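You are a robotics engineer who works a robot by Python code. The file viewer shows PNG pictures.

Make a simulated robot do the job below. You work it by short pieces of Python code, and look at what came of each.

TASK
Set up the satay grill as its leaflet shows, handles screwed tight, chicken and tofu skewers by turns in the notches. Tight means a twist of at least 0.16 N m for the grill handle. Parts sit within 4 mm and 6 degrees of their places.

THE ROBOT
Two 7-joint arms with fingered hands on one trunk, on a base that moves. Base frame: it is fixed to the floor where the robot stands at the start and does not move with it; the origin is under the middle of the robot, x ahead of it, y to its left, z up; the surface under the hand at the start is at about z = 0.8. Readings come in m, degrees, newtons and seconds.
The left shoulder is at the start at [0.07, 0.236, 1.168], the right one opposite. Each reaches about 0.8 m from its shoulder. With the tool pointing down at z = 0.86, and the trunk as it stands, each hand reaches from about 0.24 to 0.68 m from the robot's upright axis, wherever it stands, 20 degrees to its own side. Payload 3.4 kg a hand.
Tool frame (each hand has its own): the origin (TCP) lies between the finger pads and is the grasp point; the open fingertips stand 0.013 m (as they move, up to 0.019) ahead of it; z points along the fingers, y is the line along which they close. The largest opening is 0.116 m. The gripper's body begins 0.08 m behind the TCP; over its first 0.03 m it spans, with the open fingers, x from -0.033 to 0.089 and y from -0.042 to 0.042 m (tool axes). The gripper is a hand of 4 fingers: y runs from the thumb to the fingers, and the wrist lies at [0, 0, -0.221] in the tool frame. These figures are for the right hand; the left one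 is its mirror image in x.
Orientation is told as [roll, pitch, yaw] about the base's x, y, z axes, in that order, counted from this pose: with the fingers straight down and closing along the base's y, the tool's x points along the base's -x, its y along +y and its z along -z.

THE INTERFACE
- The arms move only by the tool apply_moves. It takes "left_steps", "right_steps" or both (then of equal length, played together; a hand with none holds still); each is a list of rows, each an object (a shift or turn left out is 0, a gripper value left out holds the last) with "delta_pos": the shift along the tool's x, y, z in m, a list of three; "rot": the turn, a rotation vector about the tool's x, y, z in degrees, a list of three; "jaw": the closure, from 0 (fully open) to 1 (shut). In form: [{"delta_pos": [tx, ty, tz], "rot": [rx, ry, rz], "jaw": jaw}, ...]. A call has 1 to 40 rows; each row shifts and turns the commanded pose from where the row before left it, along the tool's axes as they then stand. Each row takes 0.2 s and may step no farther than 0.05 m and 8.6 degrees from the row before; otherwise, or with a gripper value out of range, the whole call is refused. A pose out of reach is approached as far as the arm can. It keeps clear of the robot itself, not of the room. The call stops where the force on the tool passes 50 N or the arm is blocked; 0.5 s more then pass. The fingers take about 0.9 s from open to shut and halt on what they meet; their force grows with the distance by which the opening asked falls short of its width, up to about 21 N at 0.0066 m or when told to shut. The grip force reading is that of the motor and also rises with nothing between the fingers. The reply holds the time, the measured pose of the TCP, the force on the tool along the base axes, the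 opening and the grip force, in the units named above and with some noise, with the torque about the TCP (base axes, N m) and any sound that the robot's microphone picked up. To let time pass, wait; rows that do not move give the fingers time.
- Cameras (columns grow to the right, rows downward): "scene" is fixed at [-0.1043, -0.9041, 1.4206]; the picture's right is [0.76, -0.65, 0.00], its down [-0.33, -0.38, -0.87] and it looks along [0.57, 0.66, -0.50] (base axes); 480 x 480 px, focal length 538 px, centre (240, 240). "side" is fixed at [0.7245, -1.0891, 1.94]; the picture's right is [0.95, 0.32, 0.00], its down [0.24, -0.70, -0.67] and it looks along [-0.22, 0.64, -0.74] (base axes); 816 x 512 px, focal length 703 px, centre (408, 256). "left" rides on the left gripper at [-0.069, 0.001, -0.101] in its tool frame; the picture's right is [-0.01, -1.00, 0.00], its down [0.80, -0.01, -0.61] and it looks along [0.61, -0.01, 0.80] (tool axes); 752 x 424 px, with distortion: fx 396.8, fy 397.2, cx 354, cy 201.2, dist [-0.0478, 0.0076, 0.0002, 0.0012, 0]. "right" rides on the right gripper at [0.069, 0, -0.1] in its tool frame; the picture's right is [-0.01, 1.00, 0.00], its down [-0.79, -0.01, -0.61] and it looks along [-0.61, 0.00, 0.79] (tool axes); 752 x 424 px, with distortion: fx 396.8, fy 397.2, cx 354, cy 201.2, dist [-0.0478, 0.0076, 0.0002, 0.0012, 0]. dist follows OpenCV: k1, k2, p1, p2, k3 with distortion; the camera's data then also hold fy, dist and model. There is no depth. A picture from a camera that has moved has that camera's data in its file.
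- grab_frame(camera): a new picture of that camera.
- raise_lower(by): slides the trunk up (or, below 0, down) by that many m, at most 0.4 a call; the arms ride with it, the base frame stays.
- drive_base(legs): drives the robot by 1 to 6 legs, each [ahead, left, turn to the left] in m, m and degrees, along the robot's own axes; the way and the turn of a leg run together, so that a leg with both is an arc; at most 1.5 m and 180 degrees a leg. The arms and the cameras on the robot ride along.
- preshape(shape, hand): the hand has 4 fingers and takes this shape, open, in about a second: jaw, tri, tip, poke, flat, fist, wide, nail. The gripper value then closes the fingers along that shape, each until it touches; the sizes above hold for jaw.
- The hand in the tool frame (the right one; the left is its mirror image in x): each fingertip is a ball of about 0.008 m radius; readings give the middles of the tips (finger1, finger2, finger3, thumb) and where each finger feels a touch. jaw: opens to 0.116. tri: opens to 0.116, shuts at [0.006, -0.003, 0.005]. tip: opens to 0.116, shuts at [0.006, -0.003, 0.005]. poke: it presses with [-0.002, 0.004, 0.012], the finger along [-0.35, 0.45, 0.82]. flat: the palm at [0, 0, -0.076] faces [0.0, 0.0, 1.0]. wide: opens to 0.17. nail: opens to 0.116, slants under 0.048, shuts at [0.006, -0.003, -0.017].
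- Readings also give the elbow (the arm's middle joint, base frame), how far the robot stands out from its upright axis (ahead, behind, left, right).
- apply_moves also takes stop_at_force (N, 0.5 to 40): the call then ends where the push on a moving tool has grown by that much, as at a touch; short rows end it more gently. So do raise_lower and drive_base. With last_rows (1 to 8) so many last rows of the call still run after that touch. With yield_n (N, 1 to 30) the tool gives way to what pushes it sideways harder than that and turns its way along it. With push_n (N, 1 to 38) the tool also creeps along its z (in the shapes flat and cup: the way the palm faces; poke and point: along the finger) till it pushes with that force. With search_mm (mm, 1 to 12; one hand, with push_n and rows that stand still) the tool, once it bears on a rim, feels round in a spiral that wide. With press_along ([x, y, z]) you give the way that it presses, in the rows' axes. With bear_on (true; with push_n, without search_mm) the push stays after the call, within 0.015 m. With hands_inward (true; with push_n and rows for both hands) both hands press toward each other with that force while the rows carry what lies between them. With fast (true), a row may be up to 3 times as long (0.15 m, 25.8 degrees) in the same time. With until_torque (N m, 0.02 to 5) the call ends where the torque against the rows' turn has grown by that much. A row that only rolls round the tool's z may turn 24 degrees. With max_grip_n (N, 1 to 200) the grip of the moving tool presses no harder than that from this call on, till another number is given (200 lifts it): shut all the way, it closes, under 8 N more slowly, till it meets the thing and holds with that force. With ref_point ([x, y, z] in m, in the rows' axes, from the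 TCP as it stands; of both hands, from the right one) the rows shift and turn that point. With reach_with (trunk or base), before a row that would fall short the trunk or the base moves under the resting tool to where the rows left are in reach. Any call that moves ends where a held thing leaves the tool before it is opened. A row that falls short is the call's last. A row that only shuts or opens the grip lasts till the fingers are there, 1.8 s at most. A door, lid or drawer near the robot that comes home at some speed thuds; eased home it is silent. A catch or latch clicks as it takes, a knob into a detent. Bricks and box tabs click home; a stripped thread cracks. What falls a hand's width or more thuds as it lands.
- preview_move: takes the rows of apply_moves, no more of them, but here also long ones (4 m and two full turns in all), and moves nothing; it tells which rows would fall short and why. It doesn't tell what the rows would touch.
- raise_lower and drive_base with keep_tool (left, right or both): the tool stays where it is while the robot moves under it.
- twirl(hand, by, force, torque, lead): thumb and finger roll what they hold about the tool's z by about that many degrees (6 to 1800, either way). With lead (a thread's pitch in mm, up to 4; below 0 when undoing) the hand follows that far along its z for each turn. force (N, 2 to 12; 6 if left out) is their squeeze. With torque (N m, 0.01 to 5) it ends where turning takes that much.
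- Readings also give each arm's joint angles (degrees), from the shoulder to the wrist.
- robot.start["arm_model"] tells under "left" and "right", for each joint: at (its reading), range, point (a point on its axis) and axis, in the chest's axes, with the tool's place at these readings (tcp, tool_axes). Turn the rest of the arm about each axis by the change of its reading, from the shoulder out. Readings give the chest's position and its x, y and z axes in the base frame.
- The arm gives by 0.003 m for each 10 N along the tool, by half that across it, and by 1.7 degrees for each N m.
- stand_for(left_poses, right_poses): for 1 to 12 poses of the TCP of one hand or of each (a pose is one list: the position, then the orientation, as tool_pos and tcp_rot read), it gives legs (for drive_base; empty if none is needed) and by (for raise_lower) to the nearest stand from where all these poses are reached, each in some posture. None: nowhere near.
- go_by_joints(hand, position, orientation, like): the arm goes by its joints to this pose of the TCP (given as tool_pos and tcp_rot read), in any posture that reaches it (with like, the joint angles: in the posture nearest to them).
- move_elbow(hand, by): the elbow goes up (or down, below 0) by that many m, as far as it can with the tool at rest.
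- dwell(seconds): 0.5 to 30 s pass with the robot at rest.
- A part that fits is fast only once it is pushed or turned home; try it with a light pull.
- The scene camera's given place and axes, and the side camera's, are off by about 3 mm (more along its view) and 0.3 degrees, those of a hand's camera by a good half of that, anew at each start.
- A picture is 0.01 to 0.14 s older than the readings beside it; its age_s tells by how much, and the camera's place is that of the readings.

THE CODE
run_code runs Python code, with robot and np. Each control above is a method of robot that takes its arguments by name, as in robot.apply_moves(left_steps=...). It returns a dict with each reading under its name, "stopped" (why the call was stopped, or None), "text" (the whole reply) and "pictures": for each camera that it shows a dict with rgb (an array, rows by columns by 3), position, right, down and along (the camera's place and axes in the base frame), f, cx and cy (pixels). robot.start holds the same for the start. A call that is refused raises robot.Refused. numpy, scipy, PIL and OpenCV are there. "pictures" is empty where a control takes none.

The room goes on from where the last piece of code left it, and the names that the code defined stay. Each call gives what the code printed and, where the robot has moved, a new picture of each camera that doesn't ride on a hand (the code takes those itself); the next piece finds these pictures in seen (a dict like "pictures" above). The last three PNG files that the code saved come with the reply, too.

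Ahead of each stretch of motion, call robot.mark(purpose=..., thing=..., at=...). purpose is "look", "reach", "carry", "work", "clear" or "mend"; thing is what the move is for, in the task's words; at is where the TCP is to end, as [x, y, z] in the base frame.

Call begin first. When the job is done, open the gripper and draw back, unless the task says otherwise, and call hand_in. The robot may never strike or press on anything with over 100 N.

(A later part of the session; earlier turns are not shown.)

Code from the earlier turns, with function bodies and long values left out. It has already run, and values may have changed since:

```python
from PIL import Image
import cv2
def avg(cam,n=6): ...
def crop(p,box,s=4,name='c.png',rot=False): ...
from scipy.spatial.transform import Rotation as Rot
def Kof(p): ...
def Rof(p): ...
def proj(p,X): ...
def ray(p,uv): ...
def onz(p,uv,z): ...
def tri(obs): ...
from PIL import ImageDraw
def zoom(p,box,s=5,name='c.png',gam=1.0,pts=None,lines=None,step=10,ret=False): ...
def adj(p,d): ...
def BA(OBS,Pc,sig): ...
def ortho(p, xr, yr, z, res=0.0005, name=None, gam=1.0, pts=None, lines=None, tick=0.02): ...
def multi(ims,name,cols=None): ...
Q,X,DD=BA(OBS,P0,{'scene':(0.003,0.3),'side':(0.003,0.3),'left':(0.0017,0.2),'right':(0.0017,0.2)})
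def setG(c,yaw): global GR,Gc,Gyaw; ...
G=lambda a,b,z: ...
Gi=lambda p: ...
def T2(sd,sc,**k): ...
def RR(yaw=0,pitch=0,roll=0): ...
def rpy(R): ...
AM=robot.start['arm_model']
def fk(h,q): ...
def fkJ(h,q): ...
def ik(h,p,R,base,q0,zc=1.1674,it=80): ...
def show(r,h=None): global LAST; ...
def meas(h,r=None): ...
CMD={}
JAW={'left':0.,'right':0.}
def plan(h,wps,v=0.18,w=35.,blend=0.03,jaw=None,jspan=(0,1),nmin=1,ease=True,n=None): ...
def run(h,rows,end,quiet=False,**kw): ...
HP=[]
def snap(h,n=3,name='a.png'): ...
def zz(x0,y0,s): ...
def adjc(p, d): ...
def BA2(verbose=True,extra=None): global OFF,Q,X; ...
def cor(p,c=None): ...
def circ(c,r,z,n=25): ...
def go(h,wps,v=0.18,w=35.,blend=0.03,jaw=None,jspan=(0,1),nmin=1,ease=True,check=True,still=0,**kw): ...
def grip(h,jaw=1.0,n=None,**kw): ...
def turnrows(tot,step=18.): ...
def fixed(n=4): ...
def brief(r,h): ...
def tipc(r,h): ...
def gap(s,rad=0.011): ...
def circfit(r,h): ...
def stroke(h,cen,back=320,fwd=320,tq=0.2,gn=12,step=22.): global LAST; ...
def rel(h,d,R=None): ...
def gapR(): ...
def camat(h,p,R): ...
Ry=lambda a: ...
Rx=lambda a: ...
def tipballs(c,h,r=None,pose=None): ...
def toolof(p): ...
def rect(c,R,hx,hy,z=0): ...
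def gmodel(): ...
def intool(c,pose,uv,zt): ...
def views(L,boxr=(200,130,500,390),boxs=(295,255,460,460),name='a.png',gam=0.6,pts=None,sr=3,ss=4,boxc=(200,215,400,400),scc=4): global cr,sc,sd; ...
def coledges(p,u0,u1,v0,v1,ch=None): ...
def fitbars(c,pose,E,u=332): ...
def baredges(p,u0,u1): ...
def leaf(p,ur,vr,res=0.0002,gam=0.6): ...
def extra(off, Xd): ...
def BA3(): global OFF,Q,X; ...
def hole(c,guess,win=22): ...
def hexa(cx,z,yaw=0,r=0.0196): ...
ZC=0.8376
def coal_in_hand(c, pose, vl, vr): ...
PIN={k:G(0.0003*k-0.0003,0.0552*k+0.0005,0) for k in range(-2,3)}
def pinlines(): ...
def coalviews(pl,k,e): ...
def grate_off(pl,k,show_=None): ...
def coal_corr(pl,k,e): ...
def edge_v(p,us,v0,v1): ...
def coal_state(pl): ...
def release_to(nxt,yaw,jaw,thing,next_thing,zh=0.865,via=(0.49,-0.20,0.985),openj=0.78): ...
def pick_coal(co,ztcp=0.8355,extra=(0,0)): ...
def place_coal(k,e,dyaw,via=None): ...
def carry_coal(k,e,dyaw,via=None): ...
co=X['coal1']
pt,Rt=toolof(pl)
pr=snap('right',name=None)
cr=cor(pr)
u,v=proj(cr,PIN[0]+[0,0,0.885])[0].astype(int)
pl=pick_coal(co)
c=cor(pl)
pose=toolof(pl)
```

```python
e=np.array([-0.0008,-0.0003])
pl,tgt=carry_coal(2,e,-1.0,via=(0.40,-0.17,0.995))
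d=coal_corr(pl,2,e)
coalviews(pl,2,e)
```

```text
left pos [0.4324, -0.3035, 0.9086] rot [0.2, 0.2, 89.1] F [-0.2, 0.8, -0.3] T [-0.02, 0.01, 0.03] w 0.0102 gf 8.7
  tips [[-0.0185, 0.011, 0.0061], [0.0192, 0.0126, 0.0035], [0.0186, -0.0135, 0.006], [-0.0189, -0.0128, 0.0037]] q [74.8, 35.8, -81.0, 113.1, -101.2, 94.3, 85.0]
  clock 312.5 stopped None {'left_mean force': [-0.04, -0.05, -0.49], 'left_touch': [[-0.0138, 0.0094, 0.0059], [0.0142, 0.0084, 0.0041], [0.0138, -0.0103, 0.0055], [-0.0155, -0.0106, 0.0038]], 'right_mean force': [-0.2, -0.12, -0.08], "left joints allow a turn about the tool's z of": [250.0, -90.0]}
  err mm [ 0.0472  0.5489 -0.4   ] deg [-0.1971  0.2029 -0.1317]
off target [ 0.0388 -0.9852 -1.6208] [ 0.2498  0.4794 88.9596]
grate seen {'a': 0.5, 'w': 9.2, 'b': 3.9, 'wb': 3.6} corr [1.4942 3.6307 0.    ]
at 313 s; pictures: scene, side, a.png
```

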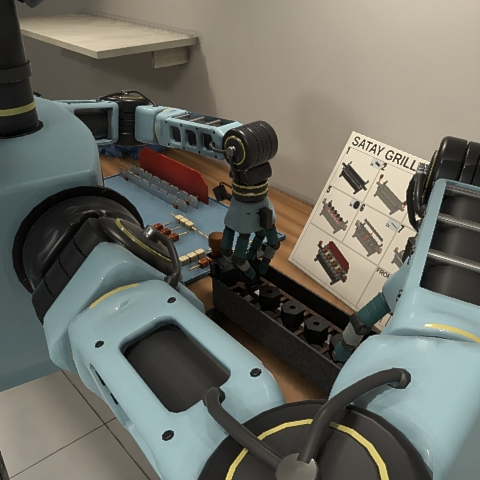

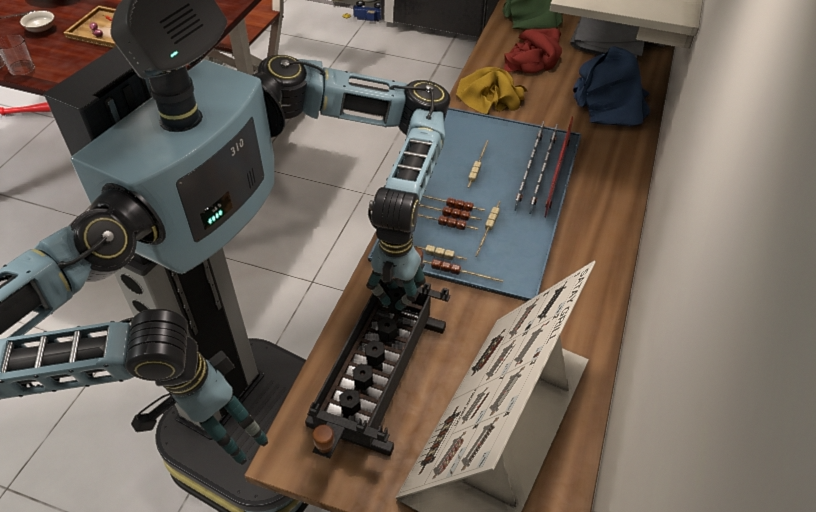

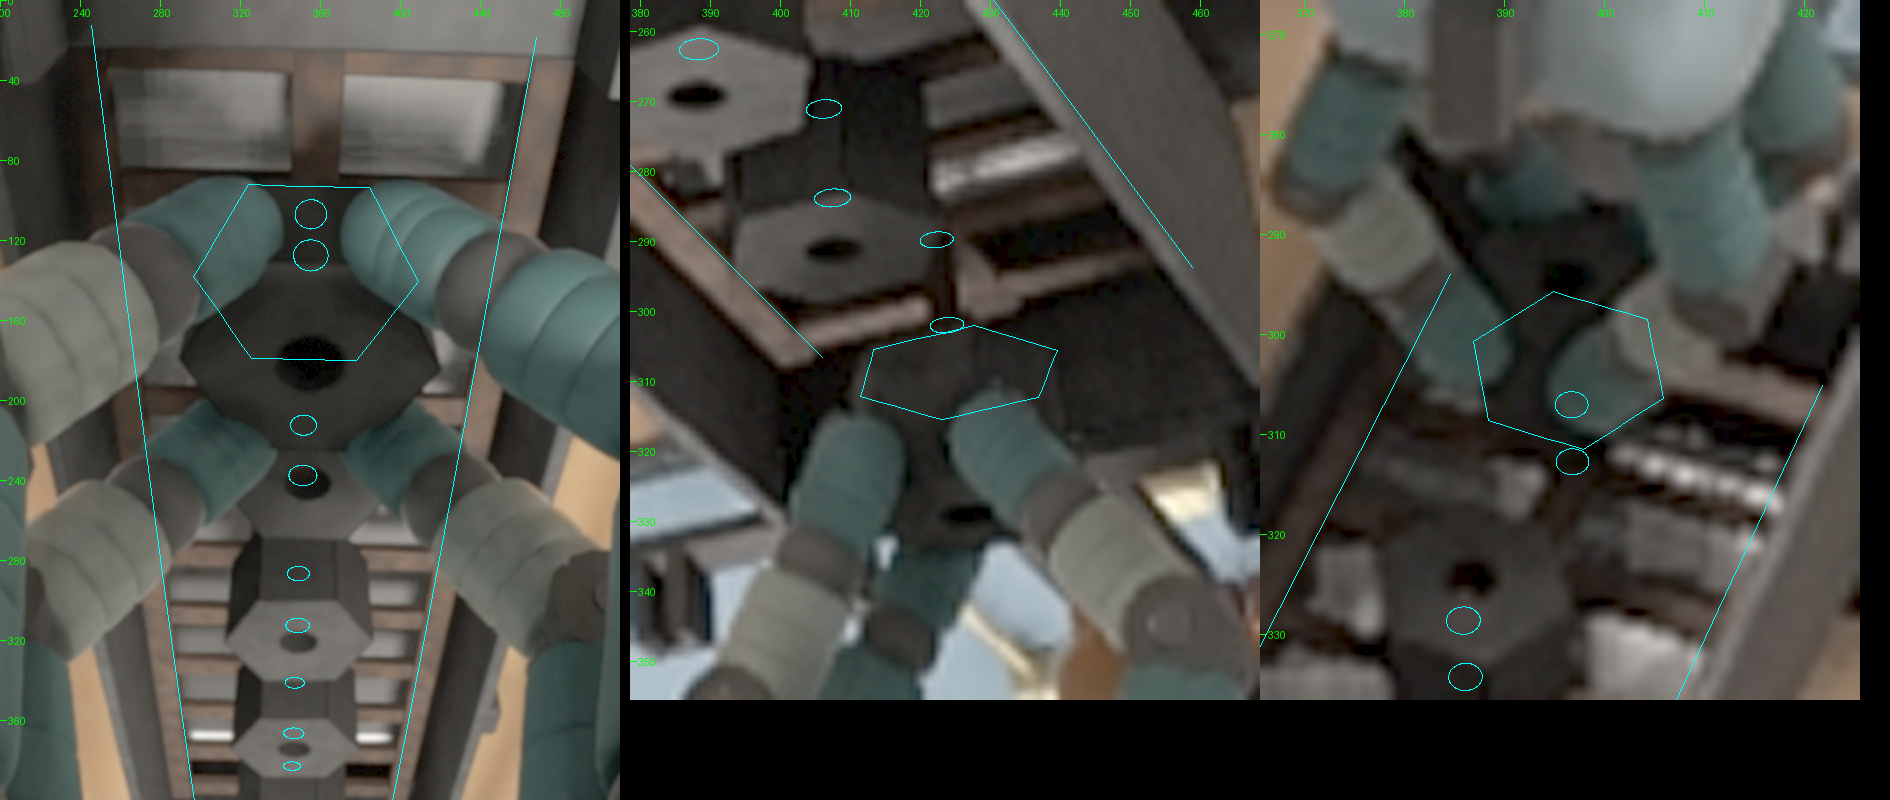

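```python
c=cor(pl)
for k in (1,0,-1):
    uv,st=hole(c,PIN[k]+[0,0,0.879],12); hw=onz(c,[uv],0.879); print(k,uv,st[4],(hw-PIN[k])[:2]*1000)
# previous placing for reference
prev=[p for p in HP if p['hand']=='left' and abs(toolof(p)[0][1]+0.357)<0.004]
for p in prev[-3:]:
    cc=cor(p); print('prev',toolof(p)[0])
    for k in (0,-1):
        uv,st=hole(cc,PIN[k]+[0,0,0.879],12); hw=onz(cc,[uv],0.879); print('  ',k,uv,st[4],(hw-PIN[k])[:2]*1000)
print(toolof(pl)[0]-PIN[2])
```

```text
1 [351.8261 241.7258] 299 [0.3632 4.051 ]
0 [348.9217 320.6325] 166 [0.3116 2.5362]
-1 [346.6505 374.2427] 103 [0.1452 3.2725]
prev [ 0.4326 -0.3572  0.8766]
   0 [350.4137 309.2378] 307 [0.5768 1.5777]
   -1 [351.7622 382.2108] 185 [1.0192 2.5666]
prev [ 0.4326 -0.3572  0.8766]
   0 [350.4557 309.2262] 305 [0.5931 1.5842]
   -1 [351.6223 382.2021] 188 [0.9544 2.5768]
prev [ 0.4326 -0.3572  0.8766]
   0 [350.3766 309.2273] 308 [0.5629 1.5846]
   -1 [351.6845 382.1551] 187 [0.985  2.6187]
[-0.0011 -0.0003  0.9074]
at 313 s; pictures: none, as the robot has not moved
```

```python
r=go('left',[rel('left',(0.0013,0.0029,-0.004)),rel('left',(0.0013,0.0029,-0.033))],v=0.025,blend=0.002,ease=False,stop_at_force=2.5)
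pl=snap('left',name=None); print('down at',toolof(pl)[0]); coalviews(pl,2,e)
```

```text
left pos [0.4331, -0.3011, 0.8792] rot [0.2, 0.4, 89.1] F [0.2, -0.3, 0.8] T [0.05, -0.03, 0.02] w 0.0107 gf 9.3
  tips [[-0.0185, 0.011, 0.0061], [0.0192, 0.0126, 0.0035], [0.0186, -0.0135, 0.006], [-0.0183, -0.0132, 0.0034]] q [72.1, 36.3, -83.2, 112.2, -104.7, 91.4, 84.0]
  clock 314.7 stopped stopped in row 7 (left hand): the force on the tool changed by as much as was asked; the commanded pose now lies on the row's line, as far along as the tool got {'left_touch': [[-0.0141, 0.0087, 0.0061], [0.014, 0.0107, 0.0043], [0.0142, -0.0106, 0.0062], [-0.0151, -0.0104, 0.0026]], "left joints allow a turn about the tool's z of": [250.0, -90.0], 'stopped in row 7 (left hand)': "the force on the tool changed by as much as was asked; the commanded pose now lies on the row's line, as far along as the tool got"}
  text: ["left joints allow a turn about the tool's z of: [250.0, -90.0]", "stopped in row 7 (left hand): the force on the tool changed by as much as was asked; the commanded pose now lies on the row's line, as far along as the tool got"]
down at [ 0.4333 -0.3011  0.8782]
at 315 s; pictures: scene, side, a.png
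```

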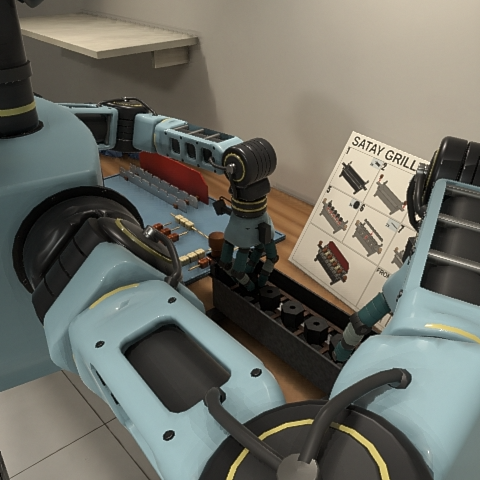

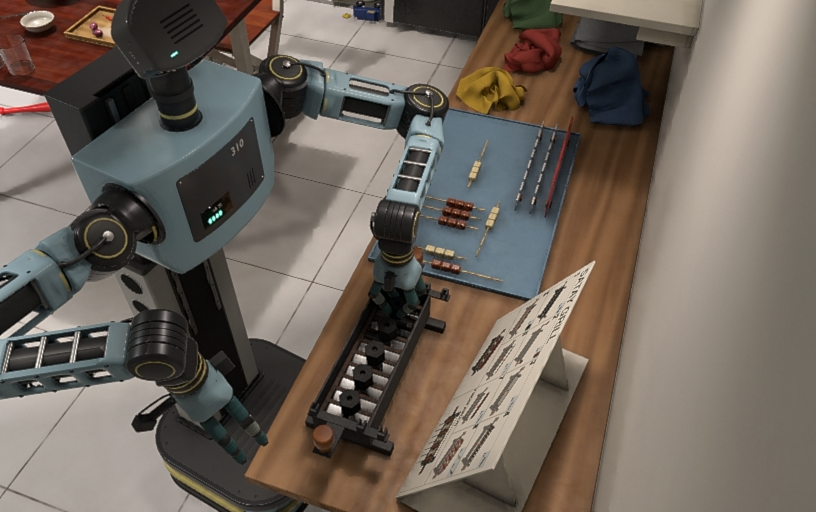

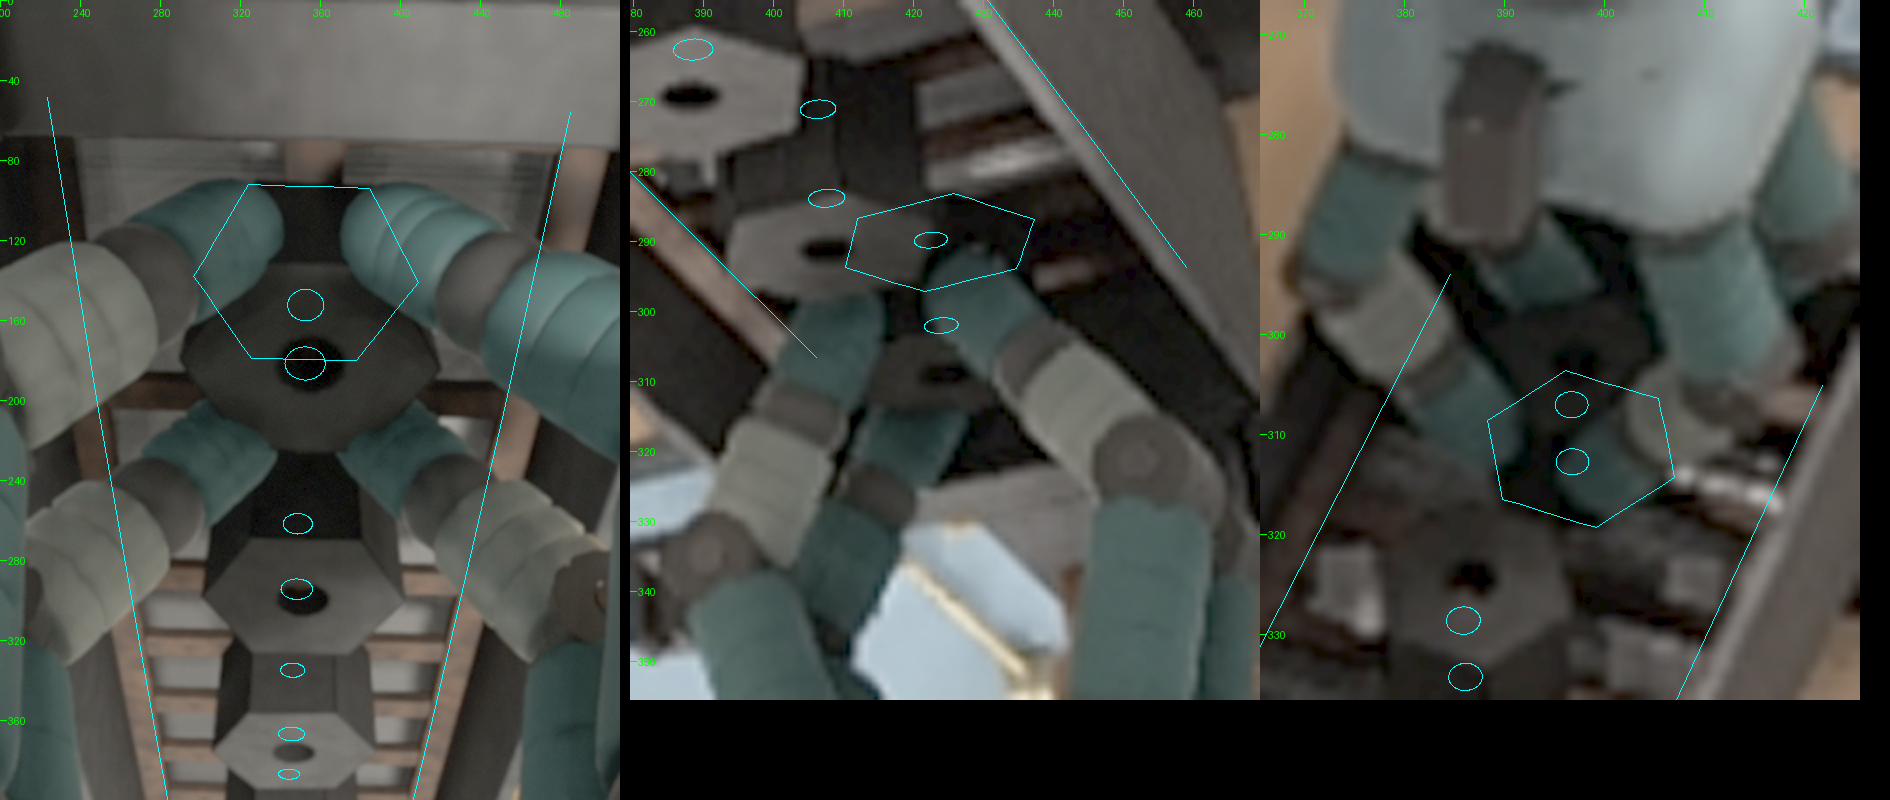

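```python
def toolplane(p,xt,yr=(-0.07,0.07),zr=(-0.09,0.025),res=0.0002,gam=0.7):
    c=cor(p); pt,Rt=toolof(p)
    ys=np.arange(yr[0],yr[1],res); zs=np.arange(zr[0],zr[1],res); Y,Z=np.meshgrid(ys,zs)
    P=np.c_[np.full(Y.size,xt),Y.ravel(),Z.ravel()]@Rt.T+pt
    uv=proj(c,P).astype(np.float32)
    im=cv2.remap(p['rgb'],uv[:,0].reshape(Y.shape),uv[:,1].reshape(Y.shape),cv2.INTER_CUBIC)
    I=Image.fromarray((255*(im/255.)**gam).astype(np.uint8)); D=ImageDraw.Draw(I)
    for y in np.arange(-0.06,0.07,0.01):
        a=(y-yr[0])/res; D.line([(a,0),(a,I.height)],fill=(0,120,0)); D.text((a+2,2),'%.0f'%(y*1000),fill=(0,255,0))
    for z in np.arange(-0.08,0.025,0.01):
        b=(z-zr[0])/res; D.line([(0,b),(I.width,b)],fill=(0,120,0)); D.text((2,b+2),'%.0f'%(z*1000),fill=(0,255,0))
    return I
multi([toolplane(pl,-0.019),toolplane(pl,0.019)],'a.png')
sc,sd=fixed(6)
multi([zoom(sd,(495,105,595,230),7,gam=0.7,ret=True),zoom(sc,(110,140,220,215),9,gam=0.7,ret=True)],'b.png')
for i,p in enumerate(HP):
    if p['hand']=='left':
        t,R_=toolof(p)
        if t[1]>0.0 and (i==0 or np.linalg.norm(toolof(HP[i-1])[0]-t)>0.003): print(i,t.round(3),rpy(R_).round(0))
```

```text
12 [0.501 0.252 0.929] [ 0.  0. -0.]
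14 [0.504 0.252 0.846] [ 0.  0. -0.]
15 [0.505 0.252 0.826] [ 0.  0. -0.]
17 [0.463 0.24  0.952] [ 0.  0. -0.]
24 [0.362 0.256 0.863] [-0.  0. -0.]
26 [0.361 0.258 0.832] [-0.  0. -0.]
27 [0.359 0.259 0.847] [-0.  0. -0.]
28 [0.373 0.228 0.852] [ 0. -0. 90.]
29 [0.368 0.229 0.83 ] [ 0.  0. 90.]
30 [0.369 0.278 0.831] [ 0. -0. 91.]
31 [0.368 0.281 0.832] [ 0.  0. 91.]
32 [0.369 0.278 0.829] [ 0. -0. 90.]
33 [0.369 0.276 0.843] [ 0. -0. 91.]
34 [0.37  0.249 0.866] [0. 0. 1.]
35 [0.371 0.25  0.818] [0. 0. 1.]
36 [0.371 0.252 0.8  ] [0. 0. 1.]
38 [0.371 0.25  0.811] [0. 0. 1.]
63 [0.568 0.054 0.865] [-0.  0. 91.]
64 [0.571 0.054 0.877] [-0.  0. 91.]
70 [0.632 0.056 0.864] [ 0.  0. 90.]
71 [0.634 0.051 0.874] [ 0.  0. 90.]
at 315 s; pictures: a.png, b.png
```

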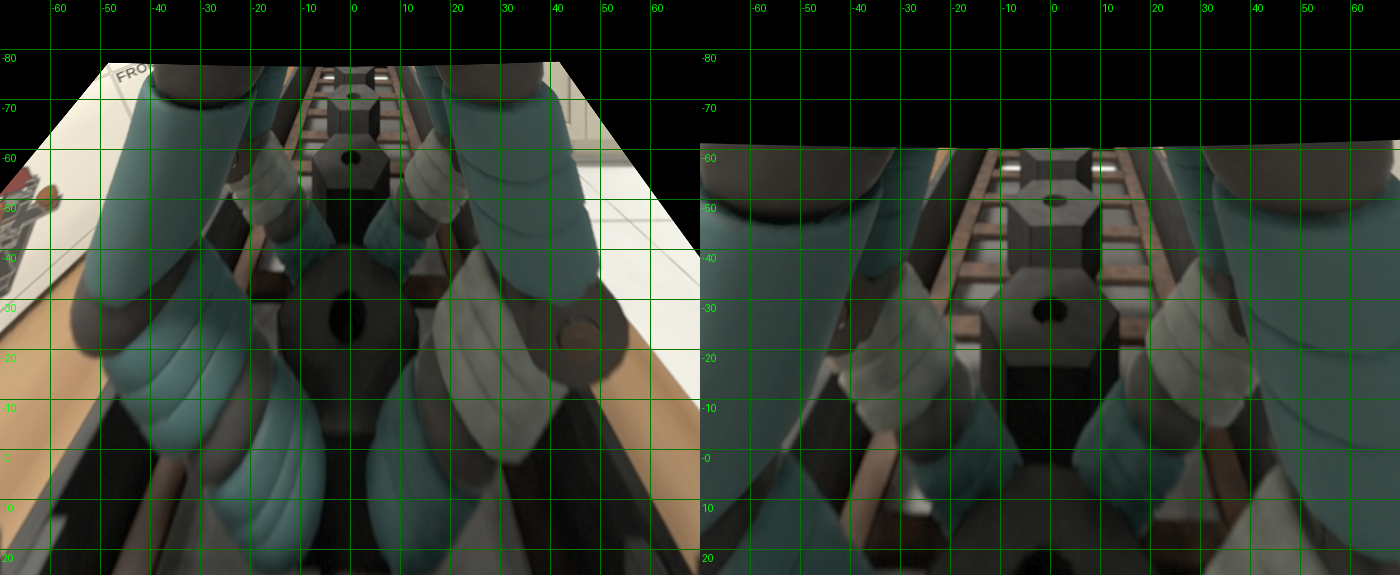

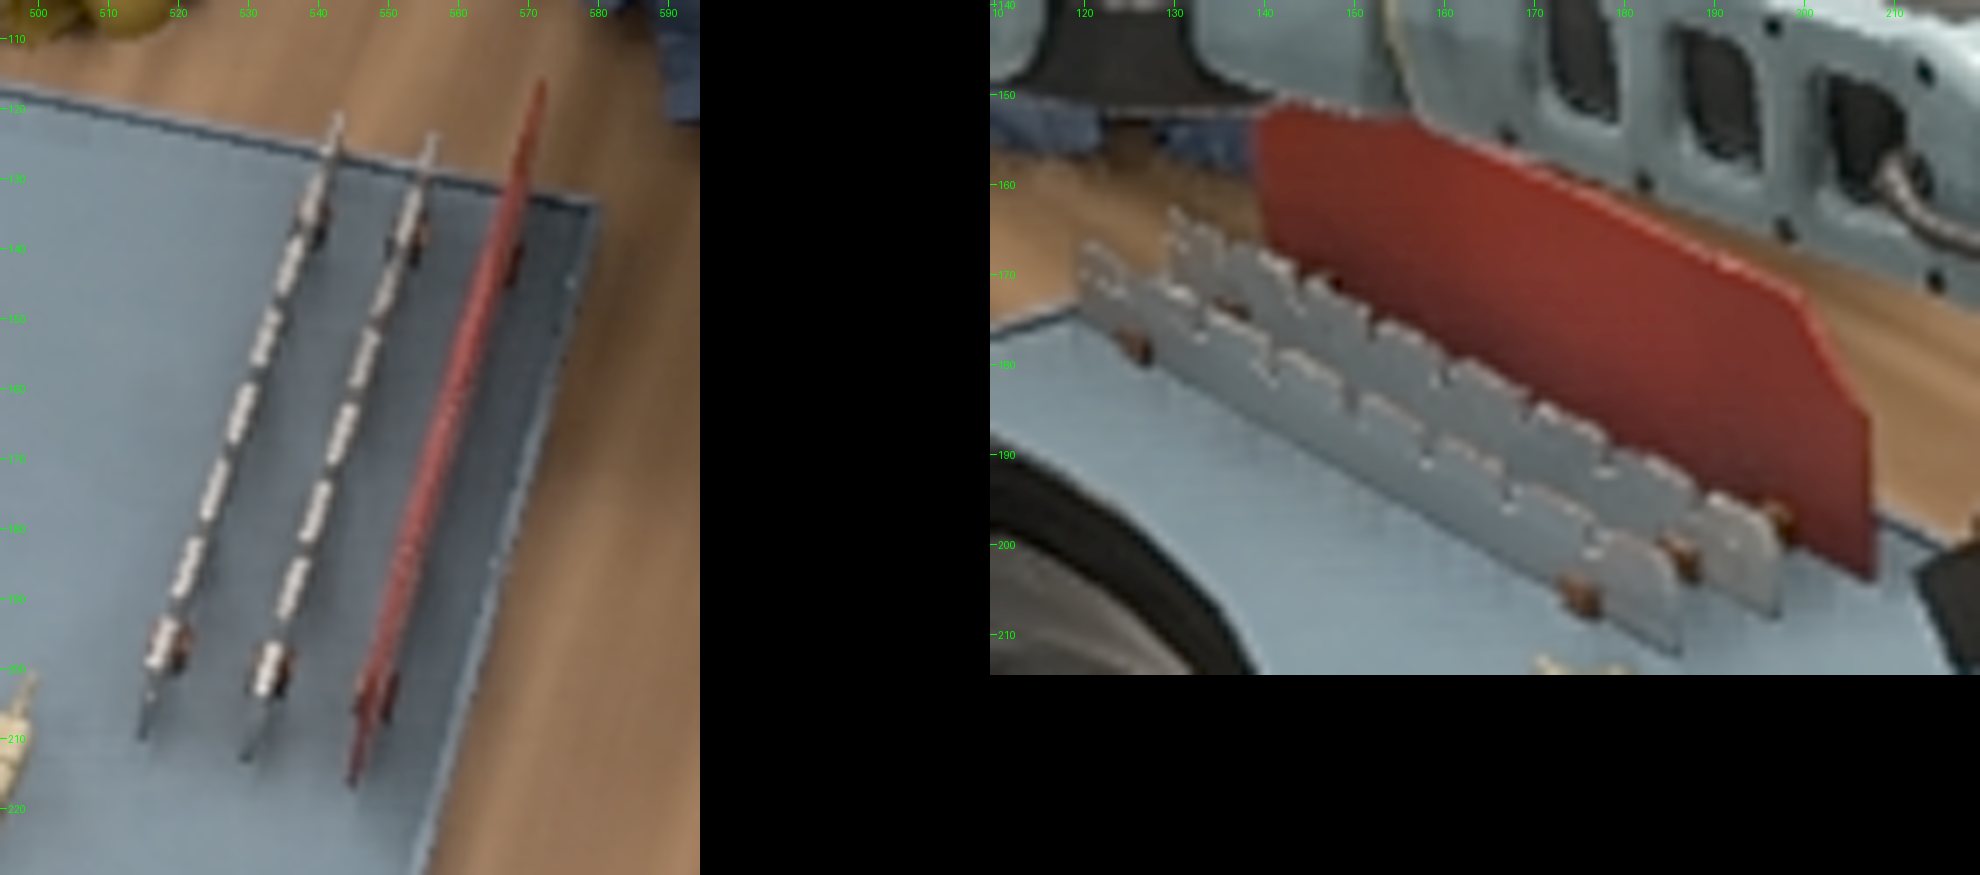

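```python
print(r['text'])
print(type(Q), list(Q.keys()) if isinstance(Q,dict) else len(Q))
sd0=Q['side']; sc0=Q['scene']
I1=zoom(sd0,(0,0,816,512),2,gam=0.7,step=50,ret=True)
I1.save('a.png')
ortho(sd,(-0.9,0.6),(-0.8,1.2),0.0,res=0.002,name='b.png',gam=0.7,tick=0.1)
print(tri([(sc,np.array([98,52.])),(sd,np.array([550,8.]))]))
print(tri([(sc,np.array([197,38.])),(sd,np.array([699,30.]))]))
```

```text
clock: 314.7
left_tool_pos: [0.4331, -0.3011, 0.8792]
left_tcp_rot: [0.2, 0.4, 89.1]
left_contact_force: [0.2, -0.3, 0.8]
left_ft_torque: [0.05, -0.03, 0.02]
left_grip_width: 0.0107
left_gripper_force: 9.3
left_shape: jaw
left_fingertips: [[-0.0185, 0.011, 0.0061], [0.0192, 0.0126, 0.0035], [0.0186, -0.0135, 0.006], [-0.0183, -0.0132, 0.0034]]
left_touch: [[-0.0141, 0.0087, 0.0061], [0.014, 0.0107, 0.0043], [0.0142, -0.0106, 0.0062], [-0.0151, -0.0104, 0.0026]]
left_joint angles: [72.1, 36.3, -83.2, 112.2, -104.7, 91.4, 84.0]
left_elbow: [0.3762, -0.0, 1.0995]
right_tool_pos: [0.3093, -0.6907, 1.0299]
right_tcp_rot: [-0.2, -11.7, 59.7]
right_contact_force: [0.0, 0.4, 0.5]
right_ft_torque: [0.0, -0.02, -0.03]
right_grip_width: 0.1161
right_gripper_force: 0.0
right_shape: tip
right_fingertips: [[0.0187, 0.066, 0.0051], [-0.0183, 0.0659, 0.0041], [-0.0191, -0.0663, 0.0046], [0.0191, -0.066, 0.005]]
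right_joint angles: [45.3, 98.5, -31.6, 129.4, -70.0, 86.9, 55.4]
right_elbow: [-0.0022, -0.8278, 1.205]
left joints allow a turn about the tool's z of: [250.0, -90.0]
trunk travel left (down, up): [-0.676, 0.264]
robot x, y, heading: [0.0236, -0.3142, -10.3]
stands out: [0.46, 0.263, 0.436, 0.579]
chest position: [0.0214, -0.3175, 1.1688]
chest axes: [[0.9847, -0.174, -0.0022], [0.174, 0.9847, 0.0009], [0.002, -0.0012, 1.0]]
stopped in row 7 (left hand): the force on the tool changed by as much as was asked; the commanded pose now lies on the row's line, as far along as the tool got
<class 'dict'> ['scene', 'side', 'left', 'right', 'r1', 'l2', 'r2']
(array([0.549 , 0.3979, 1.1567]), [array([0.9, 1.1]), array([-0.3, -1.4])])
(array([0.8704, 0.4131, 1.1541]), [array([0.5, 0.6]), array([-0.1, -1. ])])
at 315 s; pictures: a.png, b.png
```

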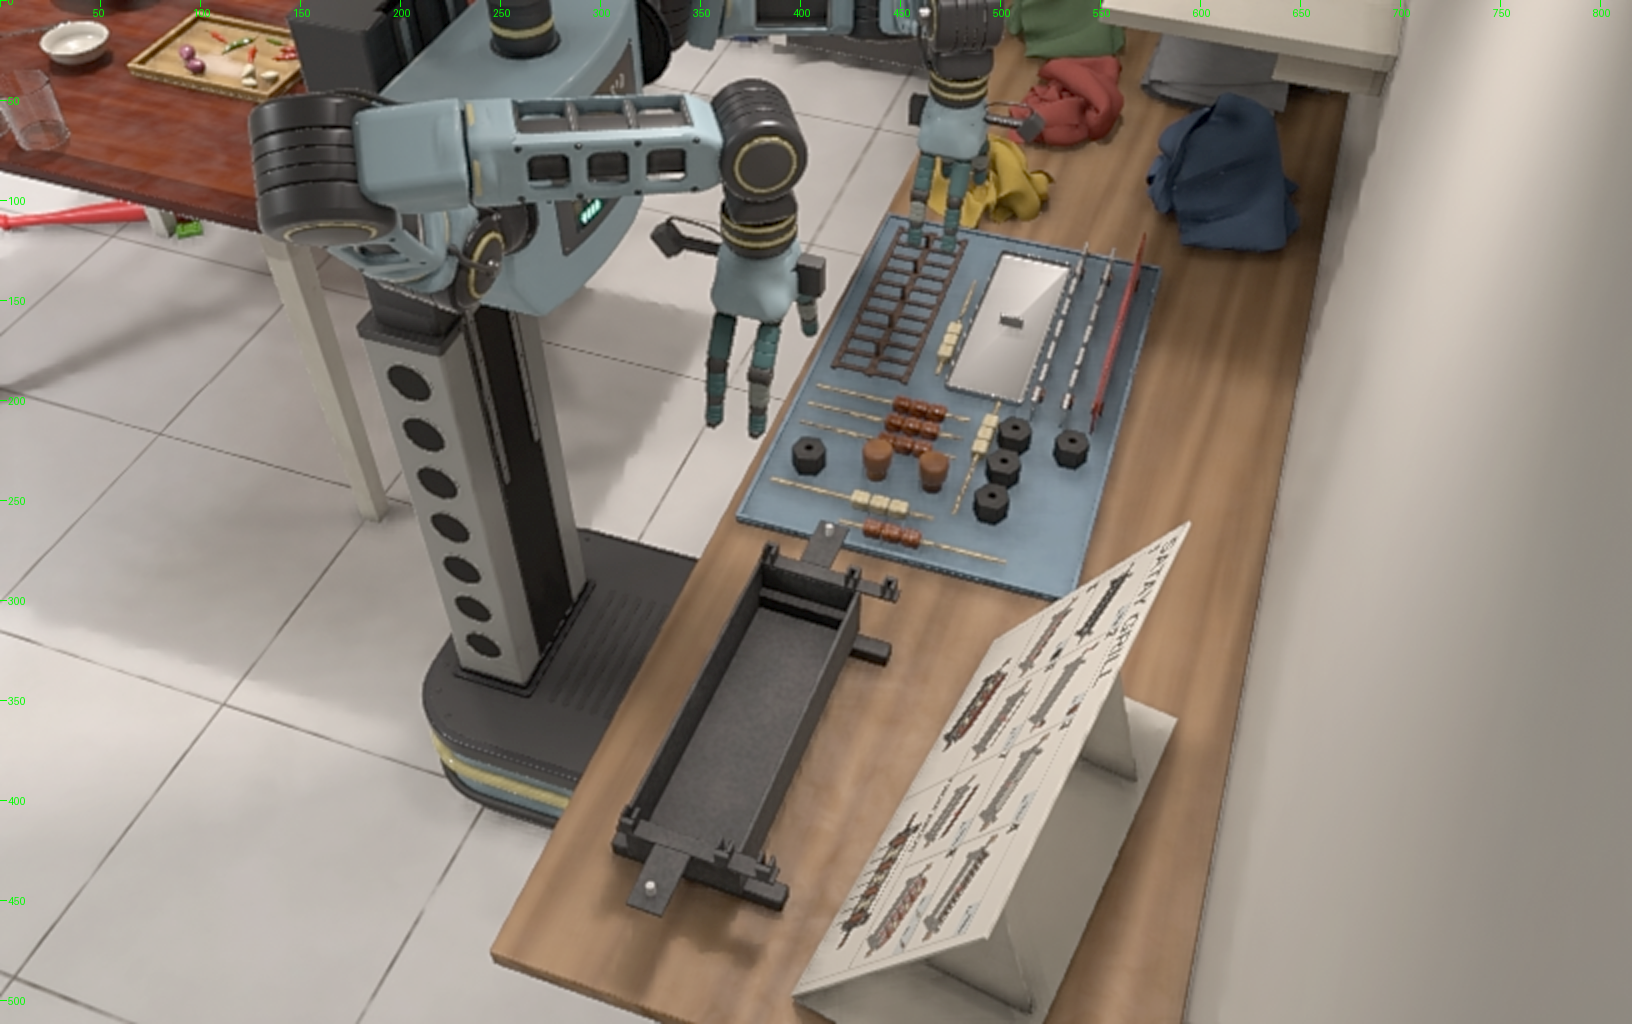

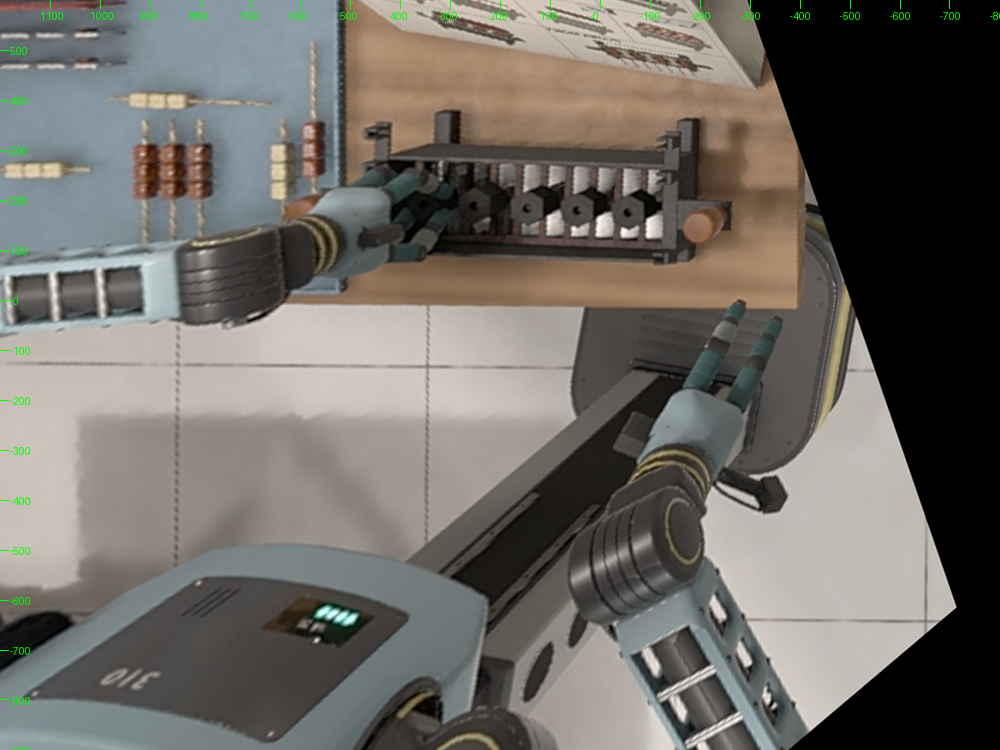

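```python
print('leg',onz(sd0,[[186,259]],0.0),'table edge',onz(sd0,[[0,72],[120,103]],0.75), onz(sd,[[285,50]],0.0), 'bin',onz(sd,[[395,28],[480,38]],0.0))
print('counter edge',onz(sd0,[[246,477],[445,103]],0.80))
qR=r['right_joint angles']; qL=r['left_joint angles']
print(AM['right']['range'],AM['left']['range'])
def sh(h,b):
    s=1 if h=='left' else -1; a=np.radians(b[2]); return np.array([b[0]+0.07*np.cos(a)-s*0.236*np.sin(a), b[1]+0.07*np.sin(a)+s*0.236*np.cos(a)])
for b in [(0.02,0.20,20),(0.02,0.12,30),(0.01,0.06,40),(0.01,0.0,50),(0.0,-0.03,60)]:
    out=[]
    for z in (0.882,0.96):
        q,e_,el=ik('right',(0.646,0.257,z),RR(90.6),b,qR); out.append((q.round(0),round(e_,4),el.round(2)))
    print(b,np.linalg.norm(sh('right',b)-[0.646,0.257]).round(3)); [print('   ',o) for o in out]
for b in [(0.02,-0.21,-14),(0.02,-0.20,-20),(0.02,-0.22,-20)]:
    print(b)
    for nm,p,yw in [('r2',(0.612,0.257,0.836),90.6),('r2-',(0.612,0.257,0.836),-89.4),('s2',G(0.043,0,0.912),88.2),('s2-',G(0.043,0,0.912),-91.8),('s1',G(-0.043,0,0.912),88.2),('sk',G(0,-0.126,0.93),88.2)]:
        q,e_,el=ik('left',p,RR(yw),b,qL if yw>0 else np.array(qL)-[0,0,0,0,0,0,170]); print('  L',nm,q.round(0),round(e_,4),el.round(2))
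    q,e_,el=ik('right',G(0.08,0,0.96),RR(88.2),b,qR); print('  R',q.round(0),round(e_,4),el.round(2))
```

```text
leg [-0.6199  0.2936  0.    ] table edge [[-1.0253  0.2388  0.75  ]
 [-0.5936  0.2225  0.75  ]] [-0.8952  1.7101  0.    ] bin [[-0.439   2.0946  0.    ]
 [ 0.0117  2.1456  0.    ]]
counter edge [[ 0.2937 -0.6827  0.8   ]
 [ 0.3017  0.4582  0.8   ]]
[[-66.0, 170.0], [-23.0, 147.0], [-147.0, 147.0], [2.0, 144.0], [-164.0, 164.0], [-115.0, 115.0], [-172.0, 172.0]] [[-66.0, 170.0], [-23.0, 147.0], [-147.0, 147.0], [2.0, 144.0], [-164.0, 164.0], [-115.0, 115.0], [-172.0, 172.0]]
(0.02, 0.2, 20) 0.543
    (array([ 84.,  19., -91.,  50., -92.,  84.,  51.]), 0.0, array([0.44, 0.04, 1.14]))
    (array([ 93.,  20., -94.,  53., -86.,  89.,  52.]), 0.0, array([0.44, 0.03, 1.18]))
(0.02, 0.12, 30) 0.542
    (array([ 83.,  22., -91.,  51., -93.,  84.,  58.]), 0.0, array([0.46, 0.01, 1.14]))
    (array([ 93.,  23., -94.,  53., -86.,  90.,  59.]), 0.0, array([0.47, 0.01, 1.18]))
(0.01, 0.06, 40) 0.544
    (array([ 83.,  28., -89.,  50., -93.,  84.,  61.]), 0.0, array([0.48, 0.01, 1.14]))
    (array([ 93.,  30., -93.,  52., -87.,  90.,  62.]), 0.0, array([0.48, 0.  , 1.18]))
(0.01, 0.0, 50) 0.543
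    (array([ 82.,  36., -87.,  51., -94.,  84.,  64.]), 0.0, array([ 0.49, -0.  ,  1.14]))
    (array([ 92.,  37., -92.,  53., -88.,  91.,  65.]), 0.0, array([ 0.5 , -0.01,  1.18]))
(0.0, -0.03, 60) 0.533
    (array([ 79.,  49., -83.,  56., -95.,  85.,  66.]), 0.0, array([ 0.5 , -0.01,  1.13]))
    (array([ 91.,  50., -89.,  58., -90.,  92.,  67.]), 0.0, array([ 0.5 , -0.01,  1.17]))
(0.02, -0.21, -14)
  L r2 [ 68.  69. -80.  53. -90.  77.  -3.] 0.0 [0.32 0.21 1.13]
  L r2- [  68.   69.  -80.   53.  -90.   77. -172.] 0.0184 [0.32 0.21 1.13]
  L s2 [ 90.  -8. -97.  58. -86.  84.  78.] 0.0 [ 0.39 -0.13  1.16]
  L s2- [  90.   -8.  -97.   58.  -87.   84. -102.] 0.0 [ 0.39 -0.13  1.16]
  L s1 [ 93.  -5. -99.  79. -85.  81.  95.] 0.0 [ 0.4  -0.11  1.18]
  L sk [ 88. -23. -89.   2. -92.  89.  47.] 0.2737 [ 0.35 -0.19  1.16]
  R [ 97.  23. -98.  80. -83.  86.  43.] 0.0 [ 0.26 -0.6   1.2 ]
(0.02, -0.2, -20)
  L r2 [ 60.  81. -76.  61. -87.  74.  -0.] 0.0 [0.32 0.22 1.14]
  L r2- [  58.   80.  -73.   61.  -87.   75. -172.] 0.0141 [0.32 0.22 1.14]
  L s2 [ 91.   1. -98.  65. -86.  83.  83.] 0.0 [ 0.42 -0.12  1.17]
  L s2- [ 91.   1. -98.  65. -86.  83. -97.] 0.0 [ 0.42 -0.12  1.17]
  L s1 [  93.    2. -100.   84.  -86.   81.   99.] 0.0 [ 0.42 -0.11  1.18]
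  L sk [ 89. -23. -86.   2. -95.  88.  51.] 0.2236 [ 0.35 -0.21  1.17]
  R [ 96.  14. -97.  70. -82.  87.  38.] 0.0 [ 0.25 -0.57  1.2 ]
(0.02, -0.22, -20)
  L r2 [ 60.  80. -76.  56. -86.  75.  -4.] 0.0 [0.32 0.2  1.14]
  L r2- [  56.   80.  -71.   56.  -87.   75. -172.] 0.0217 [0.32 0.2  1.13]
  L s2 [ 91.   5. -98.  72. -86.  83.  84.] 0.0 [ 0.42 -0.12  1.17]
  L s2- [ 91.   5. -98.  72. -86.  83. -96.] 0.0 [ 0.42 -0.12  1.17]
  L s1 [  94.    6. -100.   89.  -86.   80.  101.] 0.0 [ 0.42 -0.12  1.18]
  L sk [ 88. -23. -92.  25. -90.  88.  74.] 0.0878 [ 0.35 -0.23  1.16]
  R [ 97.  11. -97.  70. -82.  86.  40.] 0.0 [ 0.25 -0.58  1.2 ]
at 315 s; pictures: none, as the robot has not moved
```

```python
def baseout(b,z=0.2,L=0.263,W=0.26,rc=0.12):
    P=[]
    for (sx,sy,a0) in [(1,1,0),(-1,1,90),(-1,-1,180),(1,-1,270)]:
        for a in np.radians(np.linspace(a0,a0+90,6)): P.append([sx*(L-rc)+rc*np.cos(a),sy*(W-rc)+rc*np.sin(a),z])
    P.append(P[0]); return np.array(P)@Rot.from_euler('z',b[2],degrees=True).as_matrix().T+[b[0],b[1],0]
LL=[[[0.32,-0.7,z],[0.32,0.8,z]] for z in (0.0,0.2,0.5)]
multi([zoom(sc0,(0,100,480,480),2,gam=0.6,step=40,lines=[baseout((0,0,0))],ret=True),zoom(sd,(100,260,420,512),3,gam=0.6,step=20,lines=[baseout((0.0236,-0.3142,-10.3))],ret=True)],'a.png')
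for k in ('left','right'):
    Image.fromarray((255*(Q[k]['rgb']/255.)**0.6).astype(np.uint8)).save(k+'.png')
for b in [(0.012,-0.25,-22),(0.012,-0.25,-26),(0.012,-0.24,-25)]:
    print(b)
    for nm,p,yw in [('r2',(0.612,0.257,0.832),90.6),('s2',G(0.043,0,0.912),88.2),('sk',G(0,-0.126,0.93),-1.8),('sk',G(0,-0.126,0.93),178.2),('c3',(0.455,0.0,0.82),0),('t3',(0.457,0.19,0.82),-90),('t3',(0.457,0.19,0.82),90)]:
        q,e_,el=ik('left',p,RR(yw),b,np.array(qL)+[0,0,0,0,0,0,yw-90]); print('  L',nm,yw,q.round(0),round(e_,4),el.round(2))
    q,e_,el=ik('right',G(0.08,0,0.96),RR(88.2),b,qR); print('  R',q.round(0),round(e_,4),el.round(2))
```

```text
(0.012, -0.25, -22)
  L r2 90.6 [ 60.  78. -77.  43. -82.  74. -14.] 0.0 [0.33 0.16 1.13]
  L s2 88.2 [ 92.  15. -99.  82. -87.  82.  86.] 0.0 [ 0.43 -0.12  1.17]
  L sk -1.8 [ 91. -14. -96.  48. -85.  86.  -7.] 0.0 [ 0.37 -0.24  1.17]
  L sk 178.2 [ 92. -15. -97.  48. -83.  85. 172.] 0.0012 [ 0.37 -0.24  1.17]
  L c3 0 [  45.   97.  -73.  124. -102.   64.  -37.] 0.0 [0.27 0.2  1.18]
  L t3 -90 [  50.  112.  -87.  104.  -82.   54. -169.] 0.0 [0.21 0.21 1.22]
  L t3 90 [ 41. 113. -81. 104. -79.  50.  10.] 0.0 [0.22 0.21 1.23]
  R [ 96.   1. -97.  61. -82.  87.  39.] 0.0 [ 0.25 -0.58  1.19]
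(0.012, -0.25, -26)
  L r2 90.6 [ 54.  85. -76.  46. -76.  72. -15.] 0.0 [0.34 0.15 1.14]
  L s2 88.2 [ 92.  22. -99.  87. -88.  82.  89.] 0.0 [ 0.45 -0.12  1.17]
  L sk -1.8 [ 92.  -7. -97.  57. -84.  85.  -2.] 0.0 [ 0.39 -0.24  1.17]
  L sk 178.2 [  94.   -7. -100.   57.  -80.   83.  172.] 0.0093 [ 0.39 -0.24  1.18]
  L c3 0 [  41.  105.  -74.  127. -100.   58.  -37.] 0.0 [0.28 0.19 1.21]
  L t3 -90 [  55.  118.  -94.  104.  -81.   52. -171.] 0.0 [0.21 0.2  1.22]
  L t3 90 [ 40. 118. -86. 104. -74.  46.   7.] 0.0 [0.23 0.19 1.25]
  R [ 95.  -7. -96.  52. -82.  88.  34.] 0.0 [ 0.24 -0.56  1.19]
(0.012, -0.24, -25)
  L r2 90.6 [ 55.  84. -76.  49. -79.  72. -12.] 0.0 [0.33 0.17 1.14]
  L s2 88.2 [ 92.  18. -99.  83. -87.  82.  88.] 0.0 [ 0.44 -0.12  1.17]
  L sk -1.8 [ 91. -12. -96.  50. -85.  86.  -5.] 0.0 [ 0.38 -0.24  1.17]
  L sk 178.2 [ 92. -12. -98.  50. -82.  85. 172.] 0.0044 [ 0.38 -0.24  1.17]
  L c3 0 [  43.  101.  -73.  127. -102.   61.  -35.] 0.0 [0.28 0.2  1.19]
  L t3 -90 [  52.  116.  -91.  106.  -82.   52. -168.] 0.0 [0.22 0.21 1.23]
  L t3 90 [ 40. 117. -84. 106. -77.  47.  10.] 0.0 [0.23 0.2  1.24]
  R [ 95.  -3. -96.  55. -82.  88.  35.] 0.0 [ 0.24 -0.56  1.19]
at 315 s; pictures: a.png, left.png, right.png
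```

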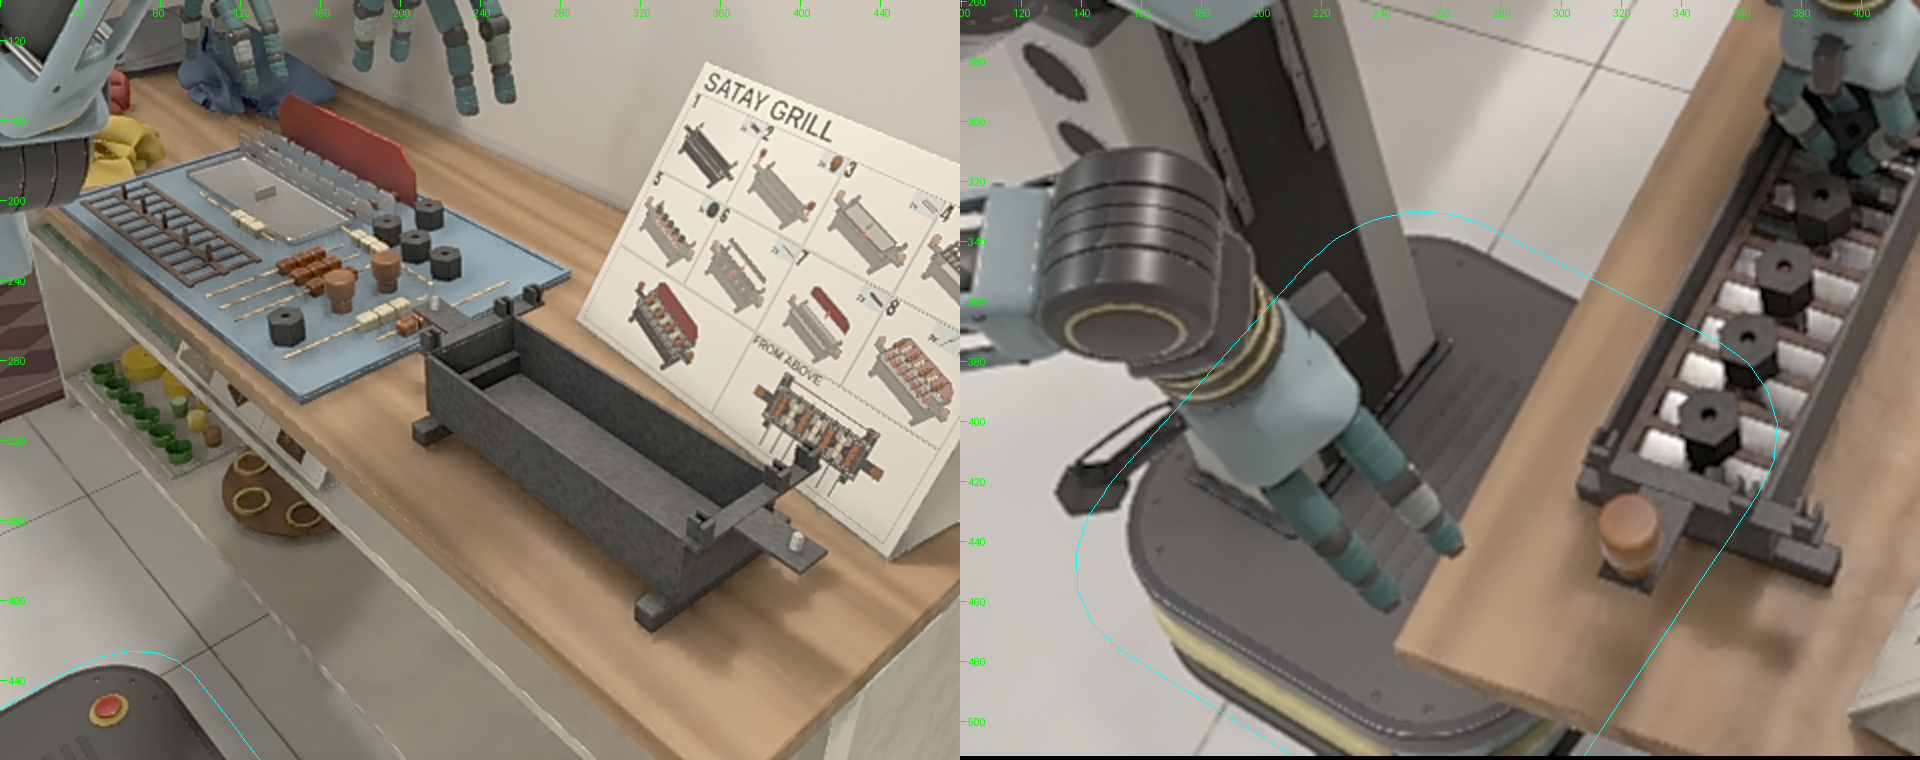

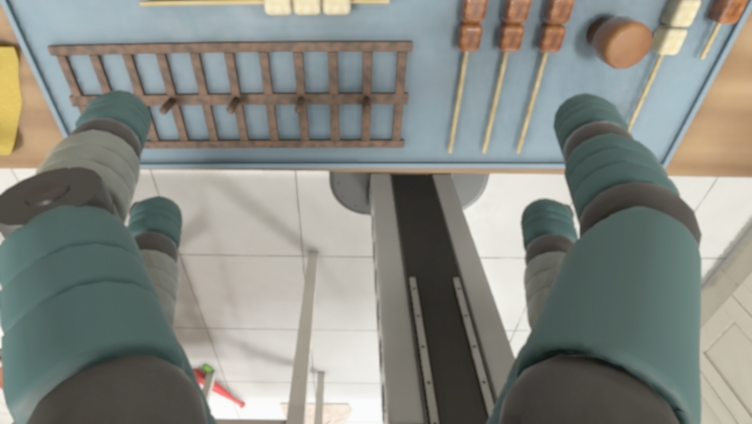

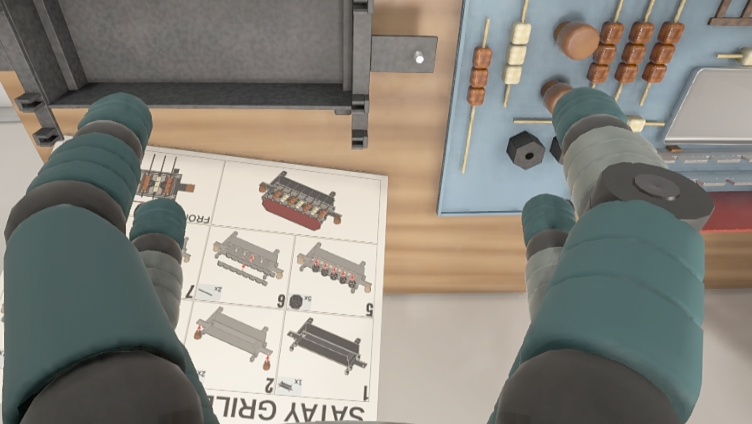

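```python
pt,Rt=toolof(snap('left',n=1,name=None)); CMD['left']=(pt,CMD['left'][1])
robot.mark(purpose='clear',thing='charcoal briquette',at=[pt[0],pt[1],1.0])
r=robot.apply_moves(left_steps=[{'jaw':0.78}]); JAW['left']=0.78
r=go('left',[((pt[0],pt[1],1.0),None)],v=0.16,still=1)
pl=snap('left',name=None); c=cor(pl)
pr=snap('right',name=None); cr=cor(pr)
u,v=proj(cr,PIN[0]+[0,0,0.885])[0].astype(int)
L=[hexa(PIN[k],0.879,Gyaw) for k in range(-2,3)]
multi([zoom(c,(220,0,490,330),3,gam=0.55,lines=L,step=20,ret=True),zoom(cr,(u-75,v-80,u+75,v+70),6,gam=0.55,lines=L,ret=True)],'a.png')
```

```text
left pos [0.4324, -0.2984, 1.0014] rot [0.1, 0.3, 89.1] F [0.3, 0.3, -0.8] T [-0.01, 0.04, 0.02] w 0.0264 gf 0.1
  tips [[-0.0186, 0.0213, 0.0038], [0.0186, 0.0215, 0.0047], [0.0189, -0.0211, 0.0043], [-0.019, -0.0207, 0.0045]] q [86.7, 35.8, -76.6, 113.2, -87.9, 101.2, 86.4]
  clock 318.4 stopped None {"left joints allow a turn about the tool's z of": [250.0, -80.0]}
  err mm [-0.8863  2.6681  1.4   ] deg [ 0.0984 -0.1016  0.0006]
at 318 s; pictures: scene, side, a.png
```

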